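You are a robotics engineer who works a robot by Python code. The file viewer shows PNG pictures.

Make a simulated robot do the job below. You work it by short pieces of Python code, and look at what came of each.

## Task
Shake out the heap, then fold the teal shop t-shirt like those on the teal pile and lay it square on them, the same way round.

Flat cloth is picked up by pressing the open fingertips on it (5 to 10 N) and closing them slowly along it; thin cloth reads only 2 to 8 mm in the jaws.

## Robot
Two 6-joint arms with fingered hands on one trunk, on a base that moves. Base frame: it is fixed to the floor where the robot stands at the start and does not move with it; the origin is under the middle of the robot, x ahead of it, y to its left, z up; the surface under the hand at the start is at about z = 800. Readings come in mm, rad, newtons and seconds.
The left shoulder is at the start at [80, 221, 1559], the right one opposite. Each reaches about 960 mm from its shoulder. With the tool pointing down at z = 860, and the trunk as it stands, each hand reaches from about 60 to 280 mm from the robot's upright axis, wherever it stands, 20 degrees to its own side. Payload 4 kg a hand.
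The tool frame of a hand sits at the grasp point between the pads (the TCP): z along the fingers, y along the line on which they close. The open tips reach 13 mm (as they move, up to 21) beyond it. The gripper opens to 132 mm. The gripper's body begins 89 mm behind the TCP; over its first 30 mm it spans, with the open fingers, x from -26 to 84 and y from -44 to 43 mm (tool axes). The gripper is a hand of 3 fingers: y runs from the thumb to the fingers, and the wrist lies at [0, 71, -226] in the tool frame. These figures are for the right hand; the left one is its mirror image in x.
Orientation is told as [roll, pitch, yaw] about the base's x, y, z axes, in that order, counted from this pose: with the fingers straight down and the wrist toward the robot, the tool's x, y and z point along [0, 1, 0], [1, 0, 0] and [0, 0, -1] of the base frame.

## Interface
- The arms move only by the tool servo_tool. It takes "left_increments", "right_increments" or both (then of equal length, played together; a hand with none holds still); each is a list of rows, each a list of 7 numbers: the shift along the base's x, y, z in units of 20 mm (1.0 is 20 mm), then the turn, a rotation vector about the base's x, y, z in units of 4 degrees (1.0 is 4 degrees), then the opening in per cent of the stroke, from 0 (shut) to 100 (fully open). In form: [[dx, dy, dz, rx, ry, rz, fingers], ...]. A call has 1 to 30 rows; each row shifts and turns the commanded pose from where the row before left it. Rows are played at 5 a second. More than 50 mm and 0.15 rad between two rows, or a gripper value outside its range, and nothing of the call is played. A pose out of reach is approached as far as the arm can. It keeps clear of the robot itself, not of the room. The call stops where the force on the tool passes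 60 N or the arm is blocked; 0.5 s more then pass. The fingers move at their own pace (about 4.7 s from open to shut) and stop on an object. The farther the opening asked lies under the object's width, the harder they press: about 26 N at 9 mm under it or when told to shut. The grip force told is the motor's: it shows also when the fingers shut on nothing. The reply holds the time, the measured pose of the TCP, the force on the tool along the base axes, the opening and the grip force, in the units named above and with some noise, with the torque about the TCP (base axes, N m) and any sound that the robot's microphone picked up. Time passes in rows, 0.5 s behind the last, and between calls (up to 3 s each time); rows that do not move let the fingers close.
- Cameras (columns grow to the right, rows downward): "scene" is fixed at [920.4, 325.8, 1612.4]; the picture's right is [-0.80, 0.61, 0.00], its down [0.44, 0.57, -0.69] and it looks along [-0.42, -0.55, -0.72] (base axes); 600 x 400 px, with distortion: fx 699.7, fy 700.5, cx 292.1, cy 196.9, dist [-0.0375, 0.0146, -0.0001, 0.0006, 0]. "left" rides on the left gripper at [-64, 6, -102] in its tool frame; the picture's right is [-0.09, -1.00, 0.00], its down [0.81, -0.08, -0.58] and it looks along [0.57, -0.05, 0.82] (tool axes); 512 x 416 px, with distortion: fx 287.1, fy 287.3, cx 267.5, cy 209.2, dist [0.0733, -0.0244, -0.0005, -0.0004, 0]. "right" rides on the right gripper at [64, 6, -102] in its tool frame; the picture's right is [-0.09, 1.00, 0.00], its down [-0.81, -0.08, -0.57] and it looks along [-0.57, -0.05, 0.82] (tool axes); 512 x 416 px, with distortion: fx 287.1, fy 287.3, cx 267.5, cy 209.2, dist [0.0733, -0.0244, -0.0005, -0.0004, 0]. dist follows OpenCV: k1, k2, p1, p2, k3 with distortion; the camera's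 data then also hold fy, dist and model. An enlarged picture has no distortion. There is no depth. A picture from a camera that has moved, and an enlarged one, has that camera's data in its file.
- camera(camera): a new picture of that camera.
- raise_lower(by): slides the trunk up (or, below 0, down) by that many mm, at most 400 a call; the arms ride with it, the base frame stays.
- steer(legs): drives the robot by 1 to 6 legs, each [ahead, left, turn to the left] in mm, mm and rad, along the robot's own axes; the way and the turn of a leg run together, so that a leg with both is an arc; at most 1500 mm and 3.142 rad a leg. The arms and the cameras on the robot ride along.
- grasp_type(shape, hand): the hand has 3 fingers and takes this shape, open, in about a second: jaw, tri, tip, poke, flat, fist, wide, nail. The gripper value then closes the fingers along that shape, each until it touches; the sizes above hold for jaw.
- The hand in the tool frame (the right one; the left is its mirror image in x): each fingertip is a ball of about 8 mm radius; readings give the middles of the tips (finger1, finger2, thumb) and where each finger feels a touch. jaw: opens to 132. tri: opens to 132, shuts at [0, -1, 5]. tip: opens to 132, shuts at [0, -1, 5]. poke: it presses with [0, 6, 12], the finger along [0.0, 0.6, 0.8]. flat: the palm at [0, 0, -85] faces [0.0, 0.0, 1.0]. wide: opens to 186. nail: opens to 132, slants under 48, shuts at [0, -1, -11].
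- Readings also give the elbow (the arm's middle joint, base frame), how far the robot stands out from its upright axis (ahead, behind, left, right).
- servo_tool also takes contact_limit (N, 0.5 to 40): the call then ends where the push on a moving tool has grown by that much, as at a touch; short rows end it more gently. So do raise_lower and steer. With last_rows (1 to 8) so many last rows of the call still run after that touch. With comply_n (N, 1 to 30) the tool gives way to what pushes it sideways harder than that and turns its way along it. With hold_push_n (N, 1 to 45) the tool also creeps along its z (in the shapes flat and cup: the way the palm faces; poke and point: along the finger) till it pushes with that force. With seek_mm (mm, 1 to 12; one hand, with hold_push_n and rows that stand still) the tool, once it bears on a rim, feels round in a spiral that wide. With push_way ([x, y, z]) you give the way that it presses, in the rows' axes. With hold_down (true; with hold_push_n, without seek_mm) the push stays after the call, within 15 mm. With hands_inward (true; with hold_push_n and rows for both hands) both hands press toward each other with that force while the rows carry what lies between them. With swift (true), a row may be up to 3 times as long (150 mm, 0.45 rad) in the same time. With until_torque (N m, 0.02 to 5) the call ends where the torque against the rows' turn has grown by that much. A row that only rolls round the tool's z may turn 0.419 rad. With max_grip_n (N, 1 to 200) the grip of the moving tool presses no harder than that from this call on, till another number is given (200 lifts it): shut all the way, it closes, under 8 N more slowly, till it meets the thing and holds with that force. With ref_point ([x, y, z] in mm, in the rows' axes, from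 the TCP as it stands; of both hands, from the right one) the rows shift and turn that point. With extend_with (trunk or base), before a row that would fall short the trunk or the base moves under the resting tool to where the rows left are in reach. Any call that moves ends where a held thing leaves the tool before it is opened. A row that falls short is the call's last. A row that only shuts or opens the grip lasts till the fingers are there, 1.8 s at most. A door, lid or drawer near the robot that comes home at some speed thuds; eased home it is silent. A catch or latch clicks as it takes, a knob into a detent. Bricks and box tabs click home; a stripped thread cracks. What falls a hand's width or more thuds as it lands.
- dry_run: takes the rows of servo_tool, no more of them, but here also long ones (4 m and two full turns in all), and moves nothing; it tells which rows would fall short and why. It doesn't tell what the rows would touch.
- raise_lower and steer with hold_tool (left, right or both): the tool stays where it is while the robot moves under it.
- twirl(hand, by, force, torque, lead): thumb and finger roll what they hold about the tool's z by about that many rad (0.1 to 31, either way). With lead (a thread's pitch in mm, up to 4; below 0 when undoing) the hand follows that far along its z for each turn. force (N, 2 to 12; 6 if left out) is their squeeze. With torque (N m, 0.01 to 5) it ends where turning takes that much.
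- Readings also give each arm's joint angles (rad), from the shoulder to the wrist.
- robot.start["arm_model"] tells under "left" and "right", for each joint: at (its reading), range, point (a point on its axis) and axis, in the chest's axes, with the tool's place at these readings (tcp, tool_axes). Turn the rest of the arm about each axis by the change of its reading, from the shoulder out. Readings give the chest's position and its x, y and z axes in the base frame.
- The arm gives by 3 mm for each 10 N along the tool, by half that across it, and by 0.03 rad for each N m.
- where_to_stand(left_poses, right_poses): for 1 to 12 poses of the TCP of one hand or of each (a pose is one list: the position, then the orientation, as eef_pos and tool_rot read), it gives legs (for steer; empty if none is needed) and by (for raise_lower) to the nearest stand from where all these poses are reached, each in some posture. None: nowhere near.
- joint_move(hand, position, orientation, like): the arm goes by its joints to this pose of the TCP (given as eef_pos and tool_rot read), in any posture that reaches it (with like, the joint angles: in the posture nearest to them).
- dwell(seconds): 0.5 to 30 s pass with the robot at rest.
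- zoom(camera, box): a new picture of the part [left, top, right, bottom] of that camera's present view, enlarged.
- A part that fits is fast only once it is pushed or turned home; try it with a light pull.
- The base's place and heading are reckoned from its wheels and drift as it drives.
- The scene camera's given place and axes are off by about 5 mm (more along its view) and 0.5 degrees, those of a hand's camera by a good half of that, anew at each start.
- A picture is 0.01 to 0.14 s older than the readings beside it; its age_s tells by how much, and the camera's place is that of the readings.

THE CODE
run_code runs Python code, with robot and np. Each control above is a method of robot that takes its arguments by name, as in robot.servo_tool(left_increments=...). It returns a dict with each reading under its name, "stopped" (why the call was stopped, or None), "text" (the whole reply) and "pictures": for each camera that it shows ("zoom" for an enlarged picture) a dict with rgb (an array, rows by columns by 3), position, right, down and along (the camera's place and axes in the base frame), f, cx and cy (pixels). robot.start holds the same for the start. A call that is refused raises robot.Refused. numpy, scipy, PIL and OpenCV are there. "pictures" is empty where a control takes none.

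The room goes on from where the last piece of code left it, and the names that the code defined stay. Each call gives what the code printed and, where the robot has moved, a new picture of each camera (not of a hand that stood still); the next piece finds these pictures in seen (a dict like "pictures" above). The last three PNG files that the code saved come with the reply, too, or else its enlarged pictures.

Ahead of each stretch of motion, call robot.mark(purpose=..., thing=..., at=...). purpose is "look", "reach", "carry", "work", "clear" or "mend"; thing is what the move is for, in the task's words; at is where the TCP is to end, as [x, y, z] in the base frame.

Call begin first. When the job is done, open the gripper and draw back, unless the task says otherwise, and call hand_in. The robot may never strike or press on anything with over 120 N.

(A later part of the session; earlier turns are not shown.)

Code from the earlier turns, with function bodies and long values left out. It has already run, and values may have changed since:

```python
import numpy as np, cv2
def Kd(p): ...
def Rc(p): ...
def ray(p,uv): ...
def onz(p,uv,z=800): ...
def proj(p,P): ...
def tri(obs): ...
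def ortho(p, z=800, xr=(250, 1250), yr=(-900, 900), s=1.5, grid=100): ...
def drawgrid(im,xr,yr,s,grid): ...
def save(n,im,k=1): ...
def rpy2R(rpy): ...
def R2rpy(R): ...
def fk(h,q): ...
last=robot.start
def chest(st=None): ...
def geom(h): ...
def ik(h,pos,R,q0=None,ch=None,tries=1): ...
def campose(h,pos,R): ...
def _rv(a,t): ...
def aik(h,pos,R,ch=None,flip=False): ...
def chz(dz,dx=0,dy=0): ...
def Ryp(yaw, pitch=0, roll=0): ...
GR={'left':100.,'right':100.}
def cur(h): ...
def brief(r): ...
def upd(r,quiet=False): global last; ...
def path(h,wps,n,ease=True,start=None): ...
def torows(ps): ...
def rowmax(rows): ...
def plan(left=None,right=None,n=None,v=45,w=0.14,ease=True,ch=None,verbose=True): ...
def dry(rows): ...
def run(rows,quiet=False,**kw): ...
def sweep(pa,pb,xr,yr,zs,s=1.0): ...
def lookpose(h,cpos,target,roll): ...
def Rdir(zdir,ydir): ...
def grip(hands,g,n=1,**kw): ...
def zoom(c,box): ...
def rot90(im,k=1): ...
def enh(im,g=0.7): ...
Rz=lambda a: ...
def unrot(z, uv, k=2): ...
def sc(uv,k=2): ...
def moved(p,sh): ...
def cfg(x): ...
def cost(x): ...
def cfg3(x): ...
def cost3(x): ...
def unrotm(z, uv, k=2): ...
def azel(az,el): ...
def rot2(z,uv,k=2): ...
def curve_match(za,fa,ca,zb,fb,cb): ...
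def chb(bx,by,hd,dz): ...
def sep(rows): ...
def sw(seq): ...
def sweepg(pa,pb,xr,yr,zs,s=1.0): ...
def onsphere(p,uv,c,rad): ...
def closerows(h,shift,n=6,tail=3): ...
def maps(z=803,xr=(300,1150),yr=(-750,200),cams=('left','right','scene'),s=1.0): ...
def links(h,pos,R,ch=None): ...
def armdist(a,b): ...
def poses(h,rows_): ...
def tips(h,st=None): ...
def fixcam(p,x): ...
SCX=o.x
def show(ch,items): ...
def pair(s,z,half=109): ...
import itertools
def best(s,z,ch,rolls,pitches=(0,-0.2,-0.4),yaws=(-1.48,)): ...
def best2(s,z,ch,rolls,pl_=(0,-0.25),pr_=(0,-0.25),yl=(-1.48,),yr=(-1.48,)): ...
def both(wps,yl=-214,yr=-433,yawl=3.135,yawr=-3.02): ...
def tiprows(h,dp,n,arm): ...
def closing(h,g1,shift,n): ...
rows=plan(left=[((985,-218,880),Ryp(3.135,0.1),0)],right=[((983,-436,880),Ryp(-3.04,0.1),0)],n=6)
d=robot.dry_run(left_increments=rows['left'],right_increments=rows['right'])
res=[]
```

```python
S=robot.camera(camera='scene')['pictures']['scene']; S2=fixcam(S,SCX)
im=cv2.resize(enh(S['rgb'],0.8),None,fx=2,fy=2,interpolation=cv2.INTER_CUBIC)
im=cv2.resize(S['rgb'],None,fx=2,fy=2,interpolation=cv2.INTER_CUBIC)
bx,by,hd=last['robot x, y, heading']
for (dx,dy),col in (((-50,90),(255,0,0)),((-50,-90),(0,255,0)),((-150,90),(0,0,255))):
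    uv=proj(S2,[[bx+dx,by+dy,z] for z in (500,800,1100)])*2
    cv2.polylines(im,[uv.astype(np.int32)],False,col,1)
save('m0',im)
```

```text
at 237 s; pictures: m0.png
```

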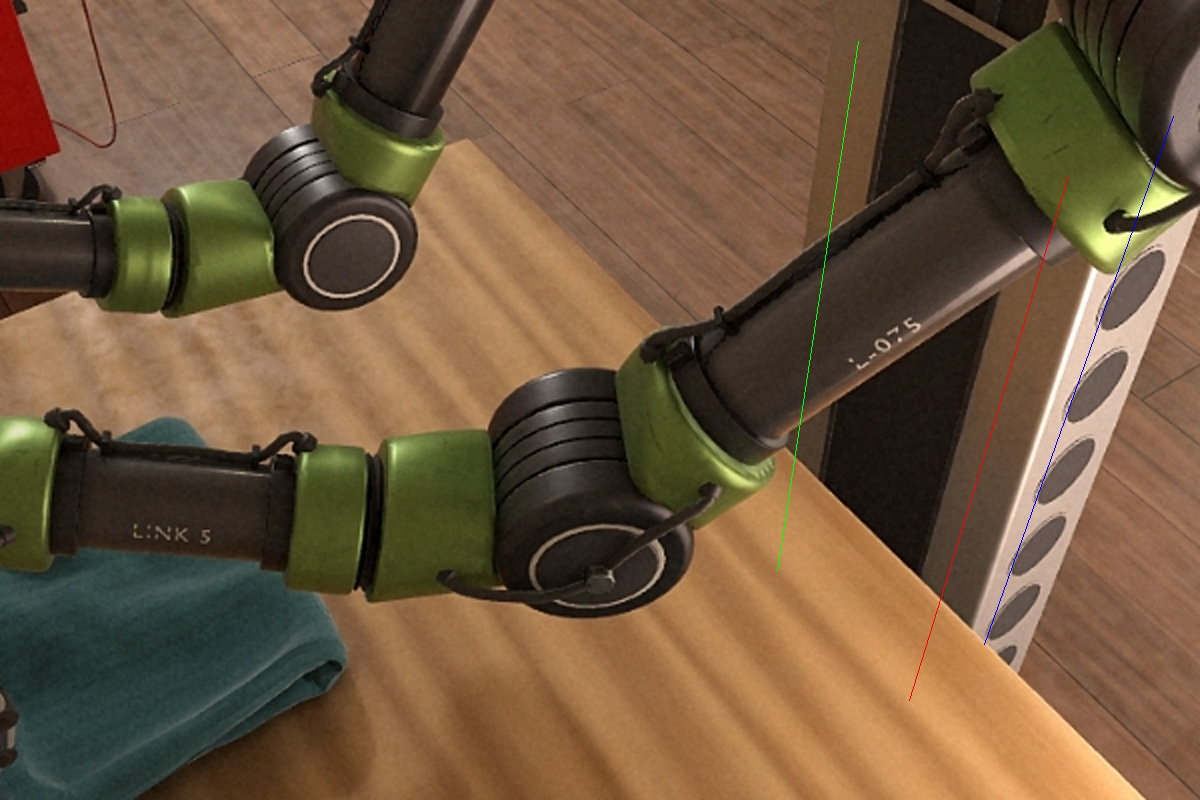

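```python
# front-left edge passes (1040,430); front-right edge passes (808,230) in the 2x picture
o=np.array(S2['position']); v1=ray(S2,(1038/2,440/2))[0]; v2=ray(S2,(808/2,230/2))[0]
# o+t1 v1=(bx+dx,by+w) ; o+t2 v2=(bx+dx,by-w)
A_=np.array([[v1[0],0,-1,0],[v1[1],0,0,-1],[0,v2[0],-1,0],[0,v2[1],0,1]]); b_=np.array([bx-o[0],by-o[1],bx-o[0],by-o[1]])
print('t1,t2,dx,w',np.linalg.solve(A_,b_).round())
res=[]
for bx_,by_,hd_,dz in itertools.product((260,300),(-220,-160,-100,-40),(0.3,0.55,0.8,1.0),(-80,0,80,160)):
    ch=chb(bx_,by_,hd_,dz)
    b1=best2(355,1185,ch,(0,0.3,0.6),(0,-0.3,-0.6),(0.15,0,-0.3))
    if b1[0]<0.1: continue
    far=[(s,best2(s,830+s,ch,(0,0.3),(0,-0.3),(0.15,0,-0.3))[0]) for s in (270,200,130,70,20)]
    res.append((b1[0],bx_,by_,hd_,dz,b1[1:4],far))
for r_ in sorted(res,key=lambda r:-sum(min(f[1],0.15) for f in r[6]))[:12]: print(r_)
```

```text
t1,t2,dx,w [1034. 1118.  -60.  121.]
(0.13, 300, -220, 1.0, -80, (0.3, -0.6, 0.15), [(270, 0.32), (200, 0.32), (130, 0.32), (70, 0.14), (20, -1.13)])
(0.24, 300, -220, 0.8, -80, (0.3, -0.6, 0.15), [(270, 0.3), (200, 0.32), (130, 0.32), (70, -0.09), (20, -1.13)])
(0.22, 260, -220, 0.8, -80, (0.3, -0.6, 0.15), [(270, 0.25), (200, 0.32), (130, 0.21), (70, -1.13), (20, -1.13)])
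(0.22, 260, -220, 1.0, 0, (0.0, -0.6, 0.0), [(270, 0.24), (200, 0.32), (130, 0.17), (70, -1.13), (20, -1.13)])
(0.15, 260, -160, 0.8, 0, (0.0, -0.6, 0.15), [(270, 0.18), (200, 0.31), (130, 0.19), (70, -1.13), (20, -1.13)])
(0.22, 300, -220, 1.0, 0, (0.0, -0.6, 0.0), [(270, 0.32), (200, 0.32), (130, 0.32), (70, -1.13), (20, -1.13)])
(0.2, 300, -160, 0.8, 0, (0.0, -0.6, 0.0), [(270, 0.27), (200, 0.32), (130, 0.32), (70, -1.13), (20, -1.13)])
(0.12, 260, -160, 0.55, -80, (0.3, -0.6, 0.15), [(270, 0.15), (200, 0.3), (130, 0.11), (70, -1.13), (20, -1.13)])
(0.29, 300, -220, 0.8, 0, (0.3, -0.6, 0.15), [(270, 0.32), (200, 0.32), (130, 0.12), (70, -1.13), (20, -1.2)])
(0.19, 300, -220, 0.55, -80, (0.6, -0.6, 0.15), [(270, 0.26), (200, 0.32), (130, 0.1), (70, -1.13), (20, -1.21)])
(0.17, 300, -160, 0.55, 0, (0.3, -0.6, 0.15), [(270, 0.23), (200, 0.32), (130, 0.08), (70, -1.13), (20, -1.23)])
(0.23, 300, -160, 0.8, 80, (0.0, -0.6, 0.15), [(270, 0.23), (200, 0.32), (130, 0.1), (70, -1.13), (20, -1.32)])
at 237 s; pictures: none, as the robot has not moved
```

```python
robot.mark(purpose='mend',thing='curled hem of the folded teal t-shirt',at=[1052,-218,842])
rows=plan(left=[((1007,-218,836),Ryp(3.135,0.0),0)],right=[((1001,-436,836),Ryp(-3.03,0.0),0)],n=5)
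run(rows,quiet=True)
rows=plan(left=[((1012,-218,836),Ryp(3.135,-0.1),30,0.35),((1058,-218,836),Ryp(3.135,-0.25),30,0.8),((1064,-218,862),Ryp(3.135,-0.25),30,1)],
          right=[((1006,-436,836),Ryp(-3.03,-0.1),30,0.35),((1054,-436,836),Ryp(-3.03,-0.25),30,0.8),((1058,-436,862),Ryp(-3.03,-0.25),30,1)],n=14,ease=False)
for h in rows:
    for i in range(3): rows[h][i][6]=max(rows[h][i][6],16+4*i)
d=robot.dry_run(left_increments=rows['left'],right_increments=rows['right']); print(d['text'][:300])
if 'every row' in d['text']:
    run(rows)
    PL=robot.camera(camera='left')['pictures']['left']; PR=robot.camera(camera='right')['pictures']['right']
    save('m0',enh(PL['rgb']),2); save('m1',enh(PR['rgb']),2)
```

```text
left n 5 max [12.33  0.03] min margin 0.4 at 0 end 0.46
right n 5 max [11.7   0.03] min margin 0.12 at 0 end 0.16
left n 14 max [12.66  0.02] min margin 0.47 at 0 end 0.54
right n 14 max [12.62  0.02] min margin 0.17 at 0 end 0.21
every row is in reach
left fingertips at the last pose, as now bent (base frame): [[1052.0, -206.0, 856.0], [1054.0, -230.0, 856.0], [1073.0, -219.0, 863.0]]
right fingertips at the last pose, as now bent (base frame): [[1050.0, -449.0, 857.0], [1048.0, -425.0, 856.0], [1068.0, -435.0, 863.0]]
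t 242.3 stopped None
  left [1064.2, -218.2, 861.9] [0.0, 0.246, 3.135] F [0.8, 0.0, -0.8] w 39.4 gf 0.1
  right [1056.9, -436.5, 860.7] [0.028, 0.248, -3.023] F [-4.7, 0.5, -1.9] w 37.5 gf 0.1
  base [336.0, -126.5, -0.007] chest [340.3, -127.2, 1326.3]
   left joints allow a turn about the tool's z of: [0.349, -1.047] | right joints allow a turn about the tool's z of: [0.175, -2.269] | stops so far: 1 | right_touch: [-, -, [1.5, -62.9, -42.6]]
at 243 s; pictures: scene, right, left, m0.png, m1.png
```

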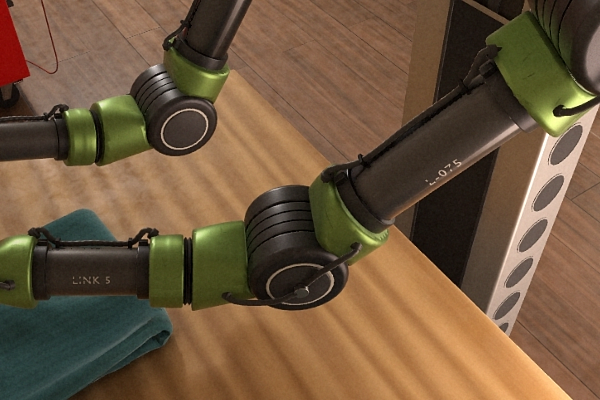

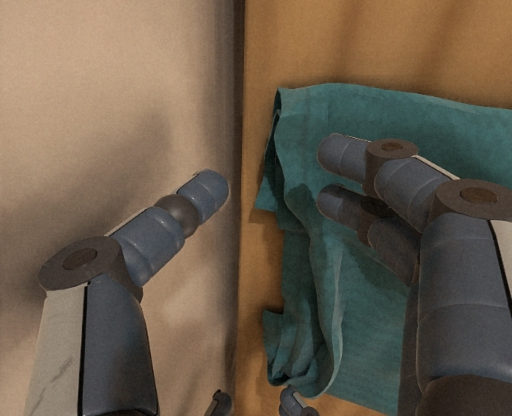

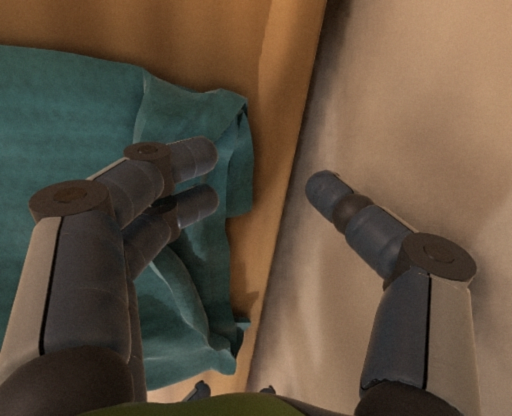

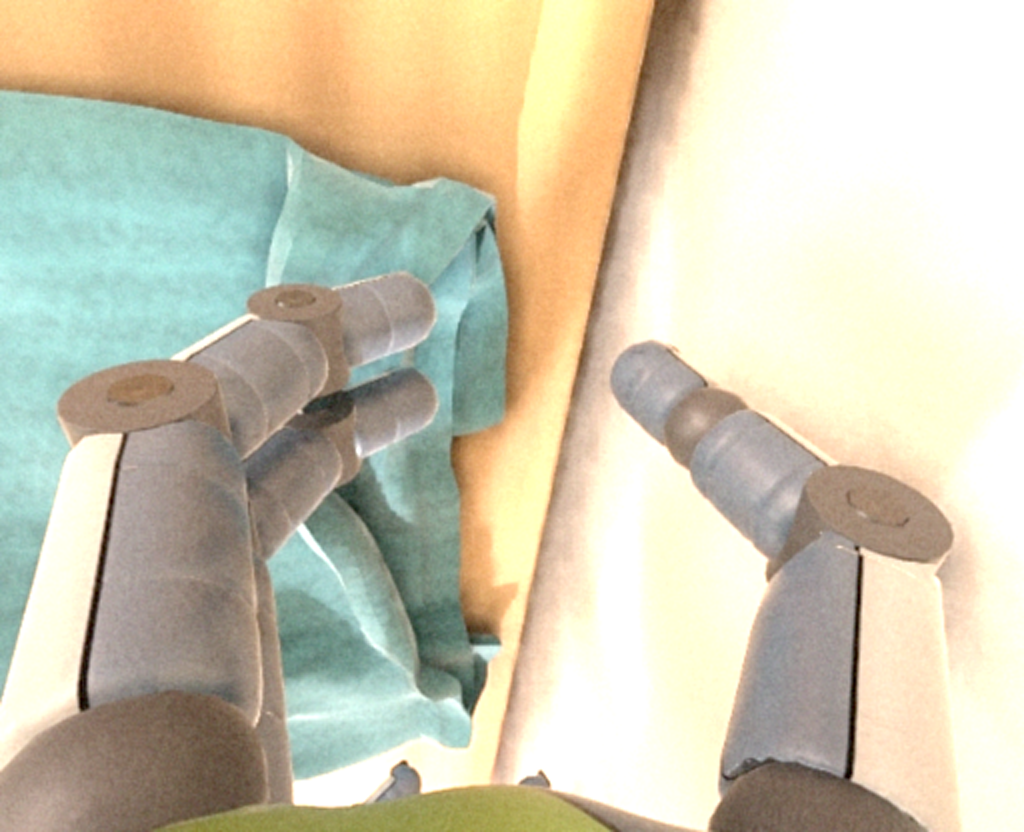

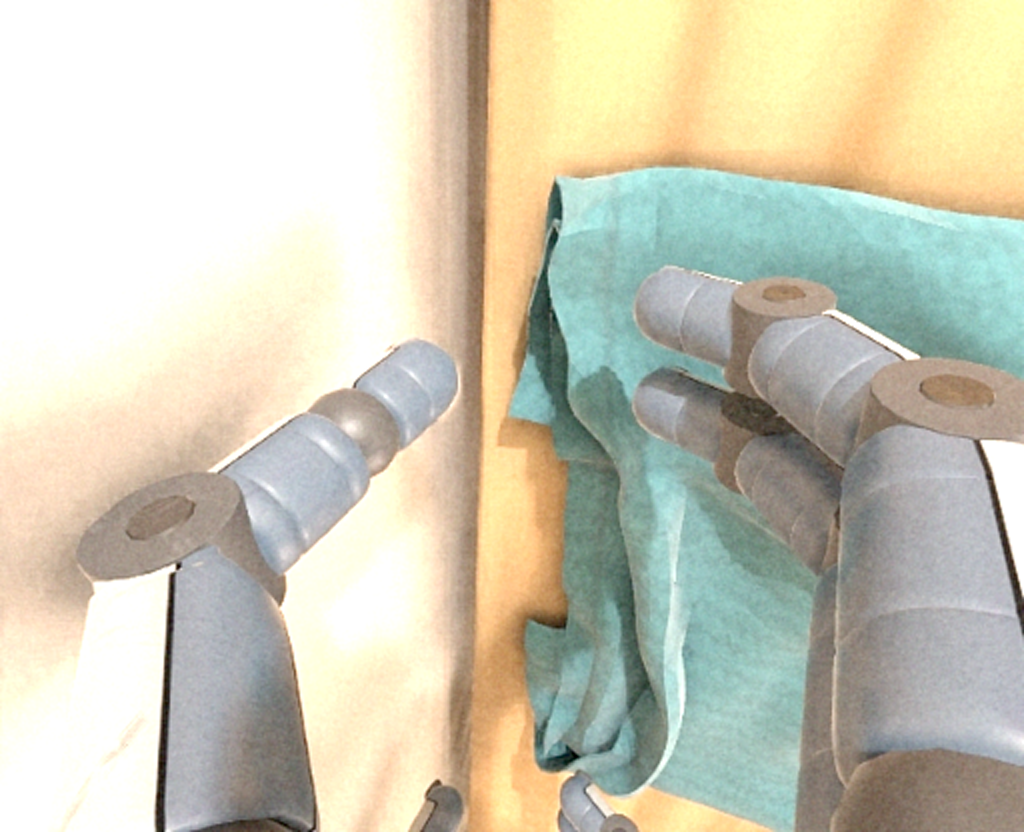

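```python
robot.mark(purpose='reach',thing='crease end of the folded teal t-shirt',at=[880,-216,950])
rows=plan(left=[((1020,-218,895),Ryp(3.135,-0.25),32),((880,-216,960),Ryp(3.135,-0.2),36)],right=[((1012,-436,895),Ryp(-3.03,-0.25),32),((880,-432,960),Ryp(-3.03,-0.2),36)],v=40)
d=robot.dry_run(left_increments=rows['left'],right_increments=rows['right']); print(d['text'][:100])
if 'every row' in d['text']:
    run(rows)
    P=maps(815,(650,1120),(-520,-130),s=0.5); PA=P
    save('m2',np.vstack([enh(P['left']['rgb']),enh(P['right']['rgb'])]),1.5)
```

```text
left n 8 max [3.52e+01 1.00e-02] min margin 0.41 at 6 end 0.41
right n 8 max [3.417e+01 1.000e-02] min margin 0.14 at 6 end 0.14
every row is in reach
left fingertips at the last pose, as now bent (base frame): [[854.0, -204.0, 9
t 244.7 stopped None
  left [879.5, -216.1, 959.7] [-0.002, 0.206, 3.133] F [1.7, 0.5, -0.4] w 46.4 gf 0.0
  right [880.3, -431.7, 961.0] [0.023, 0.197, -3.026] F [0.7, 0.4, -0.7] w 47.2 gf 0.0
  base [336.0, -126.5, -0.007] chest [339.4, -127.0, 1326.3]
   left joints allow a turn about the tool's z of: [0.349, -1.047] | right joints allow a turn about the tool's z of: [0.0, -1.047] | stops so far: 1
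at 245 s; pictures: scene, right, left, m0.png, m1.png, m2.png
```

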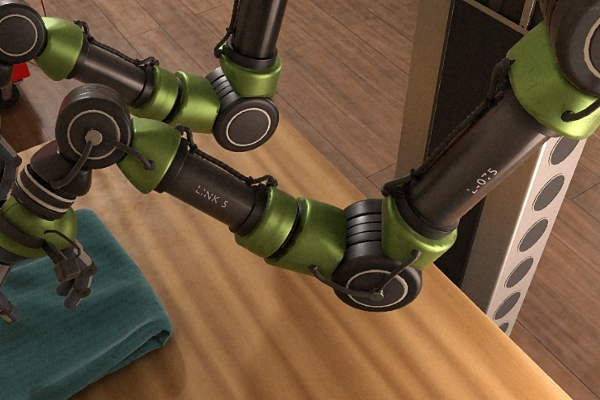

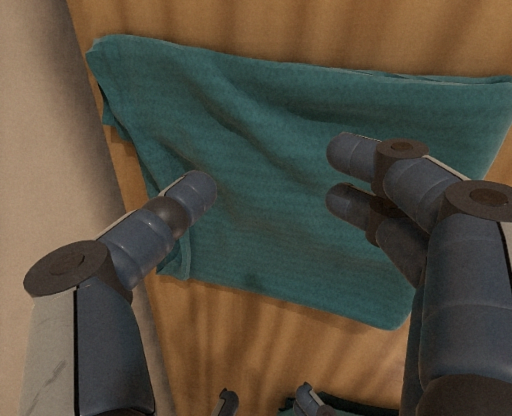

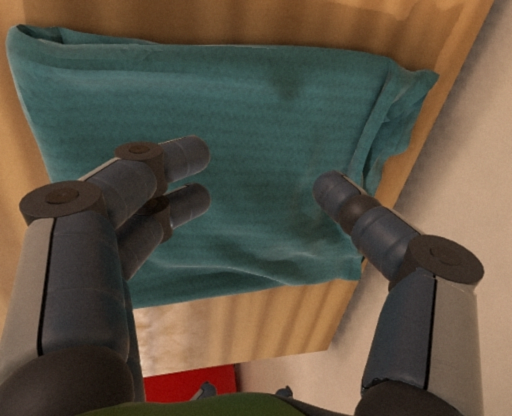

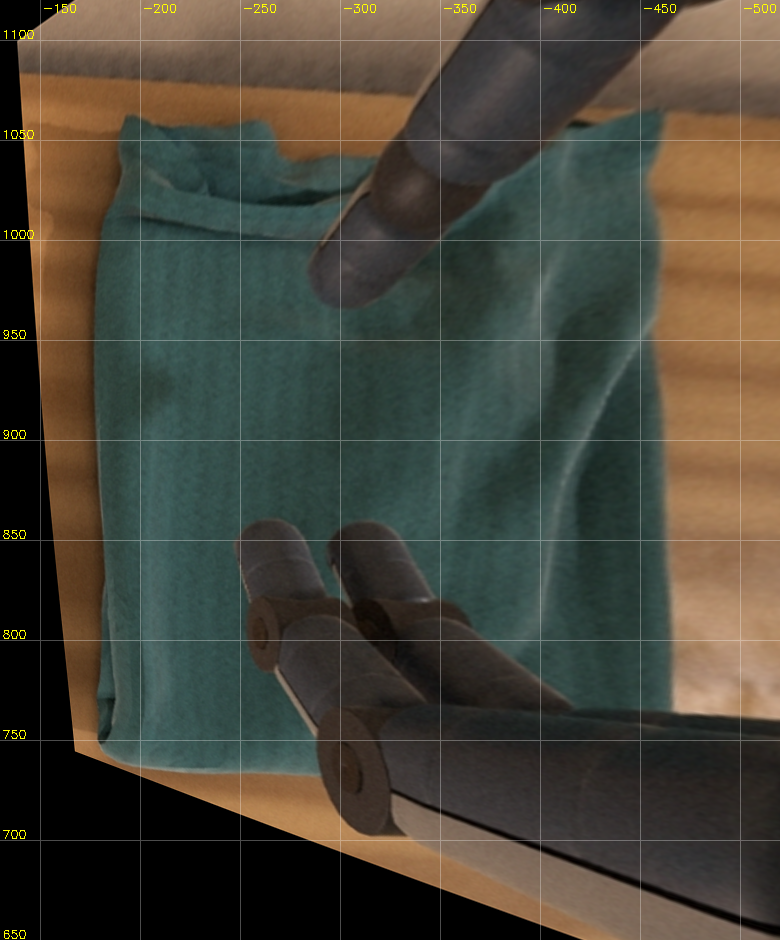

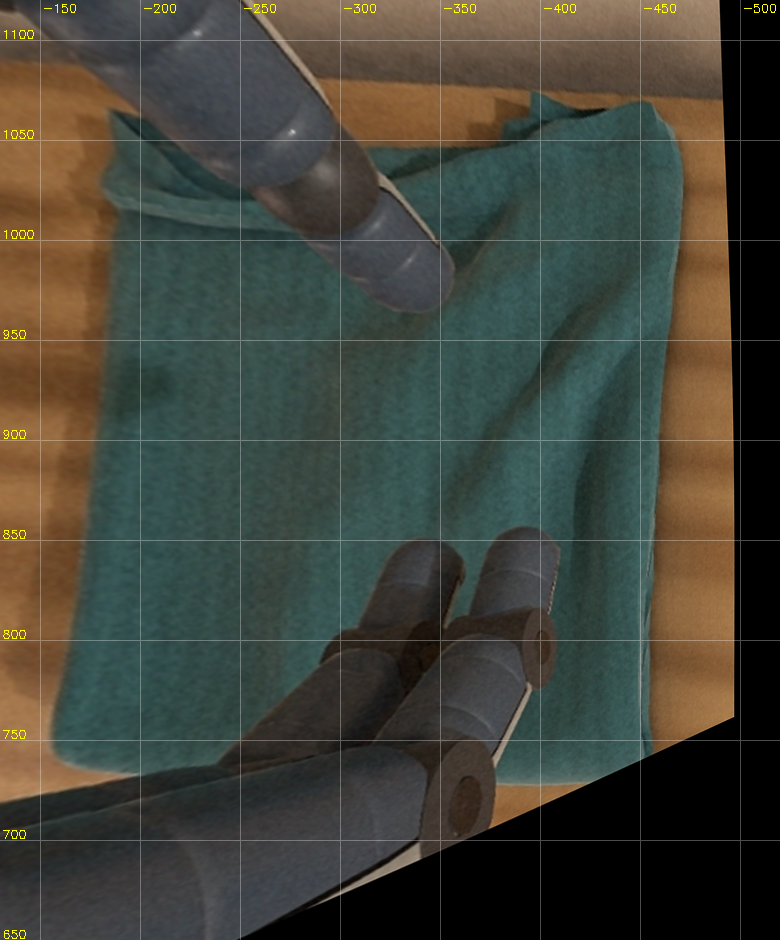

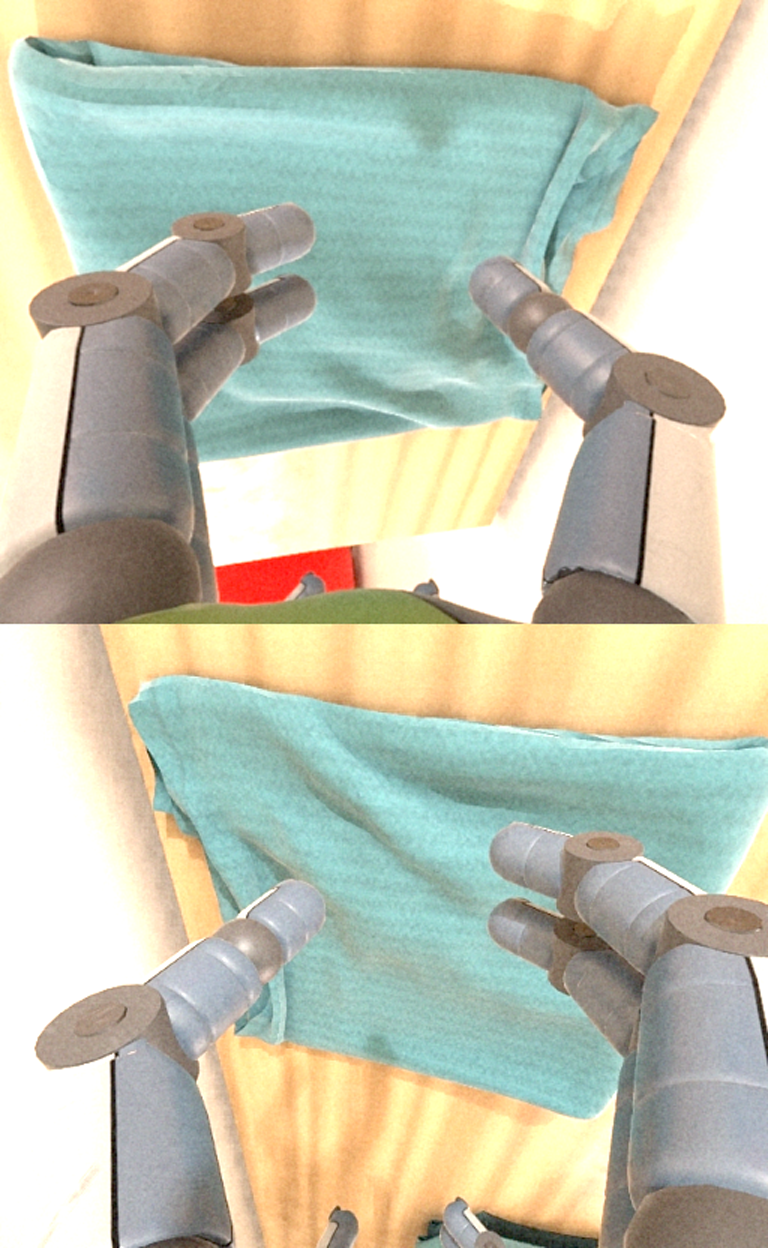

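```python
robot.mark(purpose='reach',thing='crease end of the folded teal t-shirt',at=[750,-212,820])
RL=Ryp(3.13,-0.12); RR=Ryp(-3.06,-0.12)
rows=plan(left=[((770,-213,900),Ryp(3.13,-0.15),36),((751,-212,855),RL,36),((750,-212,826),RL,36)],right=[((765,-426,900),Ryp(-3.05,-0.15),36),((746,-424,855),RR,36),((745,-424,826),RR,36)],v=34)
d=robot.dry_run(left_increments=rows['left'],right_increments=rows['right']); print(d['text'][:500])
if 'every row' in d['text']:
    run(rows,quiet=True)
    run({h:[[0,0,0,0,0,0,36.0]]*6 for h in('left','right')},hold_push_n=6)
    print([np.round(t) for t in tips('left')],[np.round(t) for t in tips('right')])
    PL=robot.camera(camera='left')['pictures']['left']; PR=robot.camera(camera='right')['pictures']['right']
    save('m0',enh(PL['rgb']),2); save('m1',enh(PR['rgb']),2); save('m2',enh(zoom('scene',[30,160,300,400])['rgb']),1.5)
```

```text
left n 9 max [3.119e+01 2.000e-02] min margin 0.42 at 0 end 0.62
right n 9 max [3.224e+01 2.000e-02] min margin 0.14 at 0 end 0.29
every row is in reach
left fingertips at the last pose, as now bent (base frame): [[720.0, -200.0, 818.0], [719.0, -224.0, 818.0], [783.0, -213.0, 826.0]]
right fingertips at the last pose, as now bent (base frame): [[716.0, -439.0, 817.0], [714.0, -415.0, 817.0], [778.0, -422.0, 826.0]]
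t 248.6 stopped None
  left [751.3, -211.7, 818.2] [-0.002, 0.12, 3.133] F [0.6, 0.1, 3.0] w 47.1 gf 0.0
  right [746.1, -423.8, 818.3] [0.007, 0.119, -3.065] F [-1.0, 0.2, 6.1] w 46.2 gf 0.0
  base [336.0, -126.5, -0.007] chest [337.1, -126.1, 1326.5]
   left joints allow a turn about the tool's z of: [0.524, -1.047] | right joints allow a turn about the tool's z of: [0.175, -1.396] | stops so far: 1 | left_mean force: [0.64, 0.44, 1.48] | left_touch: [[-10.1, 31.1, 14.9], [13.3, 31.9, 14.1], -] | right_mean force: [-0.3, 0.32, 1.93] | right_touch: [[8.3, 32.0, 15.6], [-14.5, 30.4, 13.5], -]
[array([ 721., -200.,  810.]), array([ 721., -223.,  810.]), array([ 784., -213.,  818.])] [array([ 717., -439.,  810.]), array([ 715., -414.,  810.]), array([ 778., -421.,  819.])]
at 249 s; pictures: scene, right, left, m0.png, m1.png, m2.png
```

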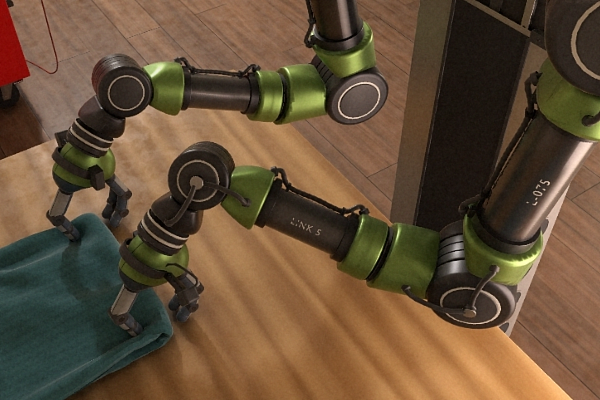

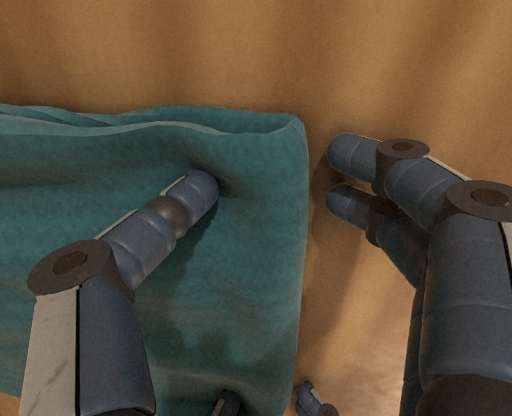

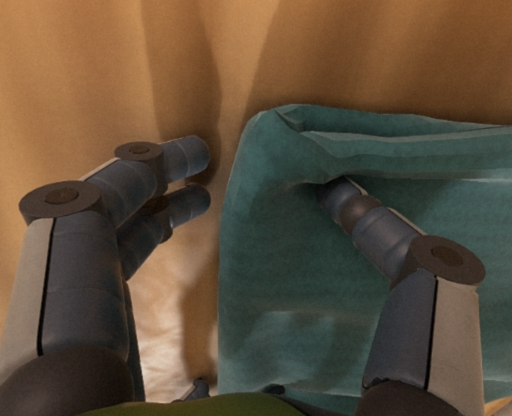

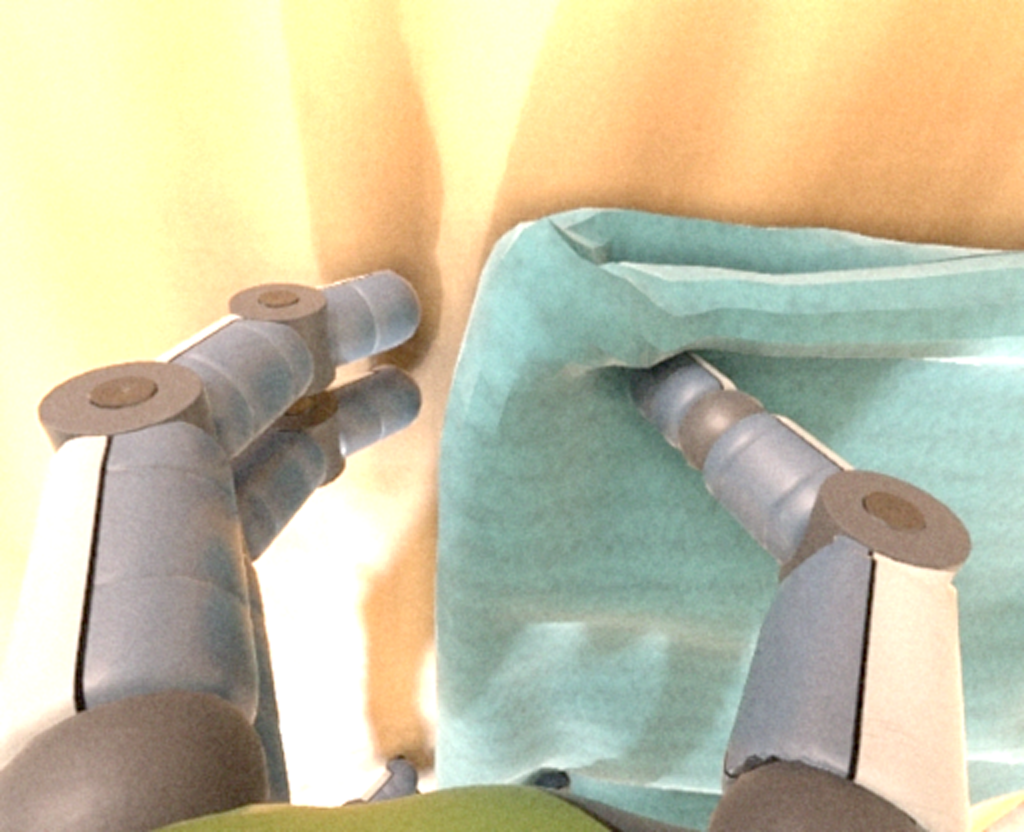

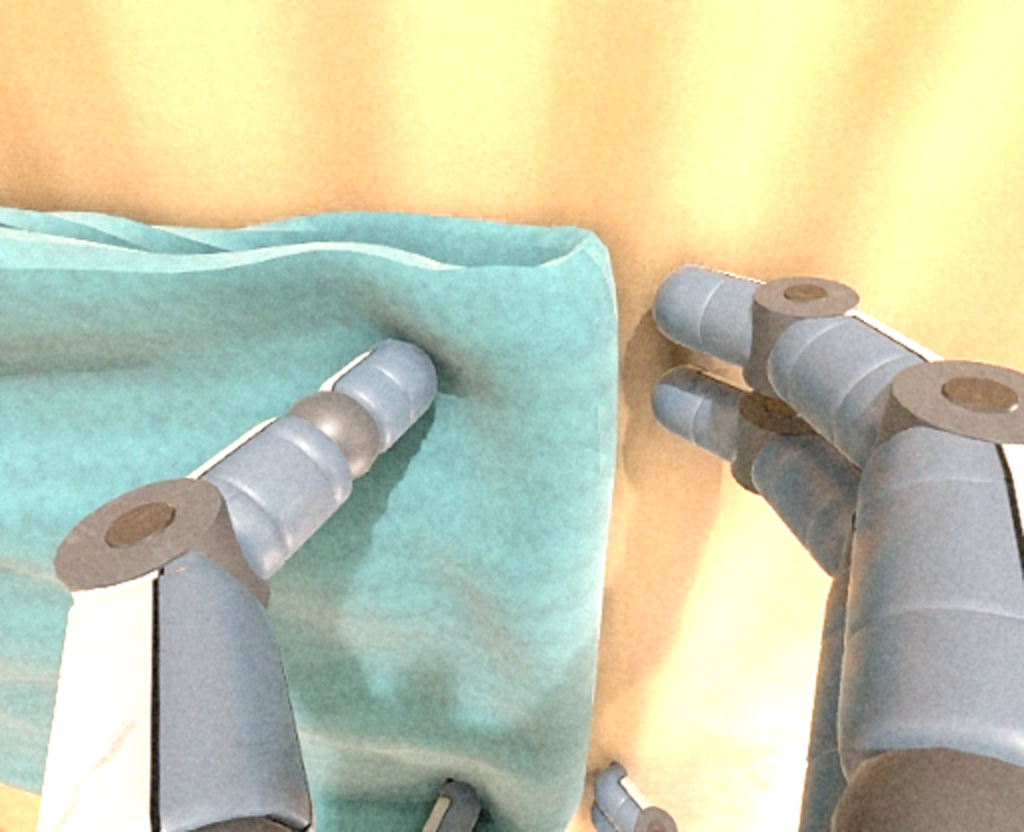

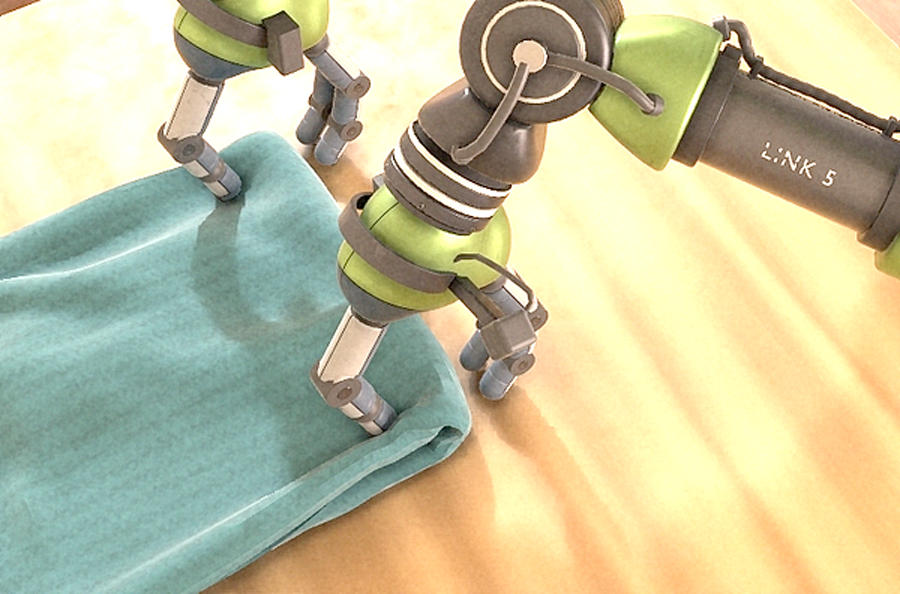

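```python
robot.mark(purpose='work',thing='pinch the crease of the folded teal t-shirt',at=[747,-212,815])
rows={'left':closing('left',13,[-4,0,0],7),'right':closing('right',13,[-4,0,0],7)}
run(rows,hold_push_n=6)
print([np.round(t) for t in tips('left')],[np.round(t) for t in tips('right')])
PL=robot.camera(camera='left')['pictures']['left']; PR=robot.camera(camera='right')['pictures']['right']
save('m0',enh(PL['rgb']),2); save('m1',enh(PR['rgb']),2); save('m2',enh(zoom('scene',[30,160,300,400])['rgb']),1.5)
```

```text
t 253.4 stopped None
  left [748.5, -211.8, 817.3] [-0.002, 0.122, 3.131] F [2.8, -0.4, 5.6] w 16.1 gf 26.2
  right [742.5, -423.6, 816.9] [0.007, 0.12, -3.063] F [0.6, 1.1, 6.3] w 15.1 gf 26.2
  base [336.1, -126.5, -0.007] chest [337.2, -126.0, 1326.4]
   left joints allow a turn about the tool's z of: [0.524, -1.047] | right joints allow a turn about the tool's z of: [0.175, -1.396] | stops so far: 1 | left_mean force: [2.59, -0.04, 6.81] | right_mean force: [0.4, 1.06, 6.36]
[array([ 738., -199.,  814.]), array([ 739., -224.,  813.]), array([ 761., -212.,  817.])] [array([ 733., -437.,  812.]), array([ 731., -412.,  812.]), array([ 752., -423.,  817.])]
at 255 s; pictures: scene, right, left, m0.png, m1.png, m2.png
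```

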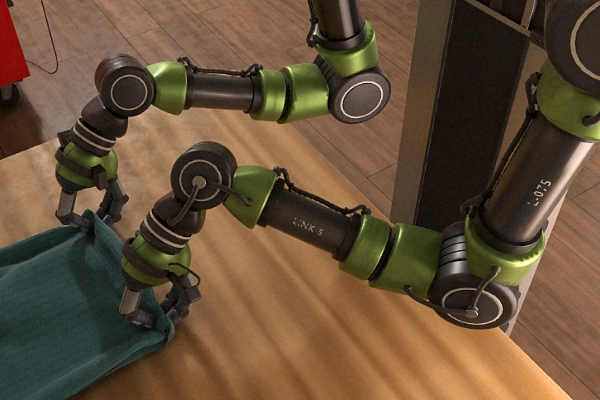

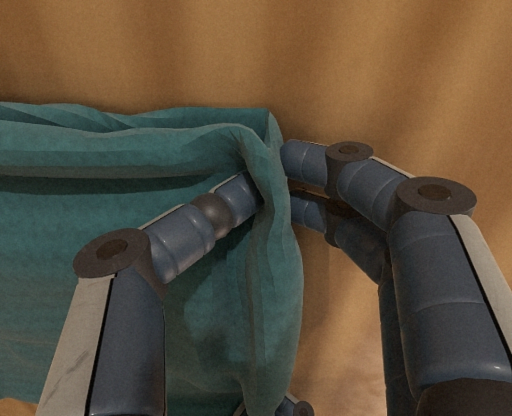

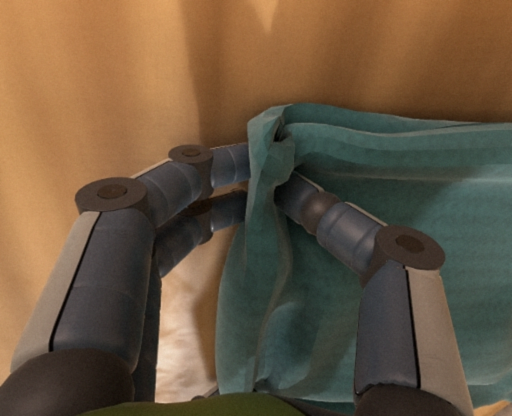

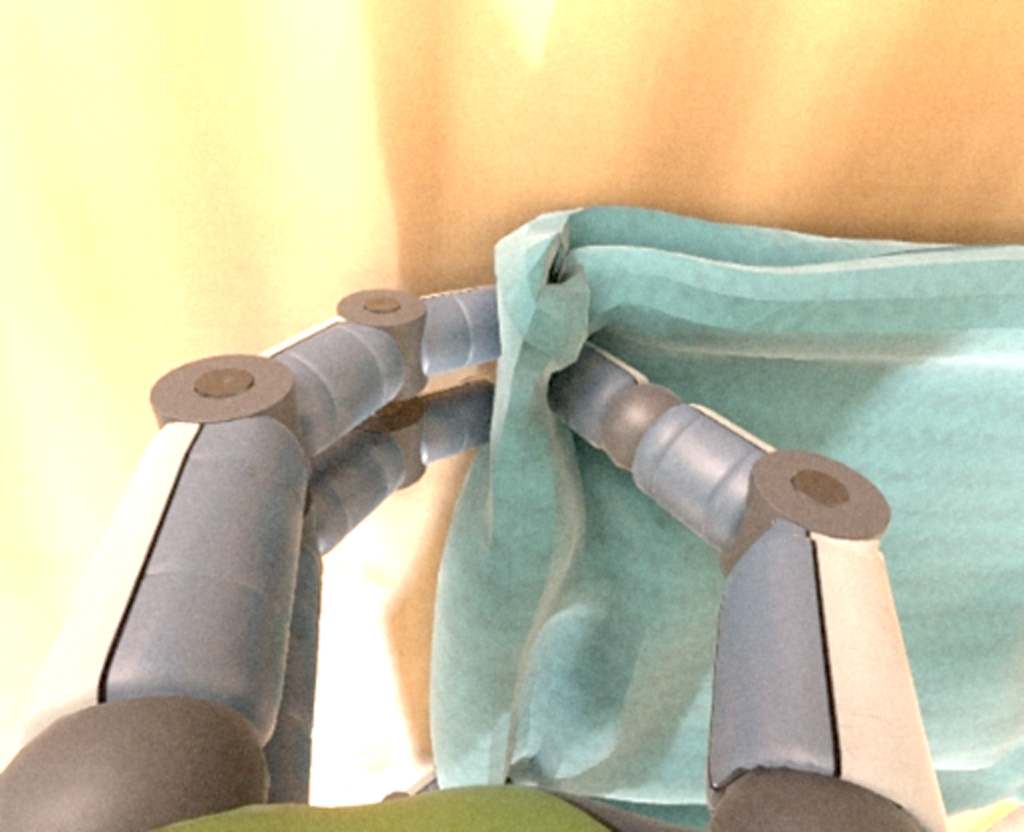

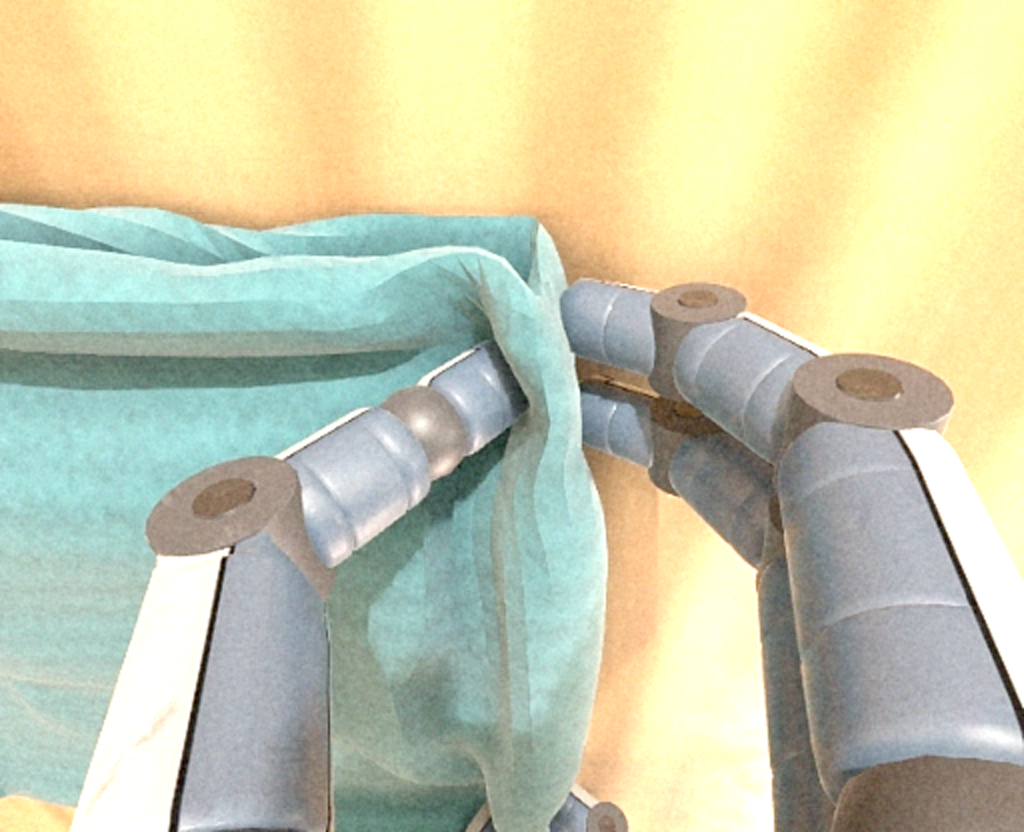

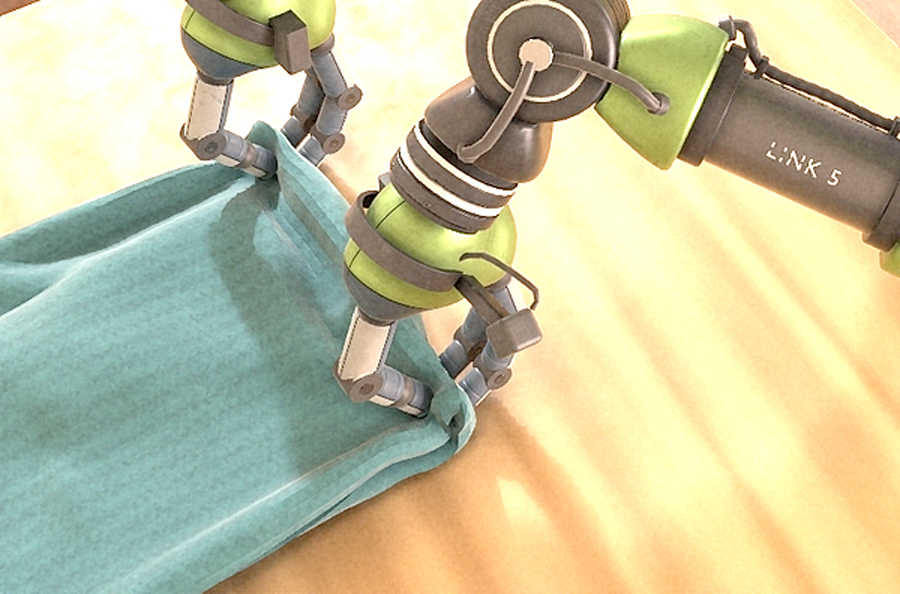

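```python
print(last['trunk travel left (down, up)'])
def opt(s,z,ch,rolls=(-0.3,-0.15,0,0.15,0.3,0.45),pls=(0,-0.15,-0.3,-0.45,-0.6),prs=(0.15,0,-0.15,-0.3),dy=(0,),want=0.12,r0=0.0):
    pl,pr=pair(s,z,106); out=[]
    LL=[(links('left',pl,Ryp(-1.5+y,p,rl),ch),p,rl,y) for p in pls for rl in rolls for y in dy]
    LR=[(links('right',pr,Ryp(-1.42+y,p,rl),ch),p,rl,y) for p in prs for rl in rolls for y in dy]
    LL=[x for x in LL if x[0][0]>want]; LR=[x for x in LR if x[0][0]>want]
    cands=sorted(((a[1]**2+(a[2]-r0)**2+b[1]**2+(b[2]-r0)**2+a[3]**2+b[3]**2,i,j) for i,a in enumerate(LL) for j,b in enumerate(LR)))
    for c,i,j in cands:
        a,b=LL[i],LR[j]; d=armdist(a[0][1],b[0][1])[0]
        if d>=198: return (round(c,2),'L',a[1:],round(float(a[0][0]),2),'R',b[1:],round(float(b[0][0]),2),d)
    return None
for bx_,by_,hd_,dz in itertools.product((280,),(-170,-130),(0.6,0.8),(20,-30)):
    ch=chb(bx_,by_,hd_,dz); print(bx_,by_,hd_,dz)
    for s,z in ((365,1175),(280,1090),(200,1015),(130,950)): print('    ',s,opt(s,z,ch))
```

```text
[-578.0, 262.0]
280 -170 0.6 20
     365 (0.23, 'L', (-0.45, 0, 0), 0.12, 'R', (0.15, 0, 0), 0.26, 204)
     280 (0.07, 'L', (-0.15, -0.15, 0), 0.18, 'R', (0.15, 0, 0), 0.58, 207)
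     200 (0.04, 'L', (-0.15, -0.15, 0), 0.47, 'R', (0, 0, 0), 0.19, 207)
     130 None
280 -170 0.6 -30
     365 (0.36, 'L', (-0.6, 0, 0), 0.14, 'R', (0, 0, 0), 0.21, 206)
     280 (0.11, 'L', (-0.3, -0.15, 0), 0.17, 'R', (0, 0, 0), 0.51, 212)
     200 (0.04, 'L', (0, -0.15, 0), 0.24, 'R', (0.15, 0, 0), 0.2, 199)
     130 (0.25, 'L', (0, -0.15, 0), 0.49, 'R', (-0.15, 0.45, 0), 0.17, 200)
280 -170 0.8 20
     365 (0.23, 'L', (-0.45, -0.15, 0), 0.15, 'R', (0, 0, 0), 0.24, 203)
     280 (0.07, 'L', (0, -0.15, 0), 0.13, 'R', (0.15, 0.15, 0), 0.56, 201)
     200 (0.04, 'L', (-0.15, -0.15, 0), 0.5, 'R', (0, 0, 0), 0.59, 203)
     130 (0.14, 'L', (-0.15, 0, 0), 0.77, 'R', (-0.15, 0.3, 0), 0.2, 202)
280 -170 0.8 -30
     365 (0.38, 'L', (-0.6, 0, 0), 0.2, 'R', (0, 0.15, 0), 0.23, 208)
     280 (0.07, 'L', (-0.15, 0, 0), 0.14, 'R', (0.15, 0.15, 0), 0.46, 203)
     200 (0.04, 'L', (-0.15, -0.15, 0), 0.37, 'R', (0, 0, 0), 0.74, 203)
     130 (0.04, 'L', (0, -0.15, 0), 0.53, 'R', (0, 0.15, 0), 0.23, 203)
280 -130 0.6 20
     365 (0.38, 'L', (-0.6, -0.15, 0), 0.19, 'R', (0, 0, 0), 0.25, 207)
     280 (0.07, 'L', (-0.15, -0.15, 0), 0.13, 'R', (0.15, 0, 0), 0.5, 198)
     200 (0.04, 'L', (-0.15, -0.15, 0), 0.42, 'R', (0, 0, 0), 0.46, 199)
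     130 (0.27, 'L', (-0.3, 0, 0), 0.83, 'R', (-0.3, 0.3, 0), 0.19, 201)
280 -130 0.6 -30
     365 None
     280 (0.11, 'L', (-0.3, -0.15, 0), 0.12, 'R', (0, 0, 0), 0.45, 207)
     200 (0.04, 'L', (-0.15, -0.15, 0), 0.29, 'R', (0, 0, 0), 0.69, 198)
     130 (0.09, 'L', (-0.15, -0.15, 0), 0.54, 'R', (-0.15, 0.15, 0), 0.28, 204)
280 -130 0.8 20
     365 (0.41, 'L', (-0.6, -0.15, 0), 0.24, 'R', (0, 0.15, 0), 0.27, 206)
     280 (0.07, 'L', (-0.15, -0.15, 0), 0.18, 'R', (0, 0.15, 0), 0.57, 199)
     200 (0.07, 'L', (0, -0.15, 0), 0.35, 'R', (0.15, 0.15, 0), 0.75, 205)
     130 (0.04, 'L', (0, -0.15, 0), 0.6, 'R', (0, 0.15, 0), 0.21, 200)
280 -130 0.8 -30
     365 (0.58, 'L', (-0.6, 0, 0), 0.14, 'R', (-0.15, 0.45, 0), 0.43, 198)
     280 (0.11, 'L', (-0.3, -0.15, 0), 0.16, 'R', (0, 0, 0), 0.38, 203)
     200 (0.07, 'L', (0, -0.15, 0), 0.23, 'R', (0.15, 0.15, 0), 0.67, 207)
     130 (0.04, 'L', (0, -0.15, 0), 0.47, 'R', (0.15, 0, 0), 0.15, 205)
at 255 s; pictures: none, as the robot has not moved
```

```python
robot.mark(purpose='carry',thing='folded teal t-shirt',at=[800,-210,1190])
rows=plan(left=[((756,-211,850),RL,0),((800,-209,938),Ryp(3.13,-0.12),0)],right=[((751,-424,850),RR,0),((797,-426,938),Ryp(-3.06,-0.12),0)],n=8)
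d=robot.dry_run(left_increments=rows['left'],right_increments=rows['right']); print(d['text'][:100])
if 'every row' in d['text']:
    r=run(rows)
    PL=robot.camera(camera='left')['pictures']['left']; PR=robot.camera(camera='right')['pictures']['right']
    save('m0',enh(PL['rgb']),2); save('m1',enh(PR['rgb']),2); save('m2',enh(zoom('scene',[0,130,300,400])['rgb']),1.5)
```

```text
left n 8 max [22.27  0.  ] min margin 0.42 at 6 end 0.42
right n 8 max [22.5  0. ] min margin 0.13 at 7 end 0.13
every row is in reach
left fingertips at the last pose, as now bent (base frame): [[790.0, -197.0, 9
t 257.7 stopped None
  left [799.3, -209.3, 935.1] [-0.005, 0.115, 3.131] F [0.1, -0.6, -1.2] w 15.8 gf 25.9
  right [796.8, -426.3, 935.3] [0.007, 0.115, -3.065] F [-0.4, 0.9, -1.1] w 14.5 gf 25.9
  base [336.1, -126.5, -0.007] chest [338.8, -126.9, 1326.3]
   left joints allow a turn about the tool's z of: [0.349, -0.698] | right joints allow a turn about the tool's z of: [0.0, -1.047] | stops so far: 1
at 259 s; pictures: scene, right, left, m0.png, m1.png, m2.png
```

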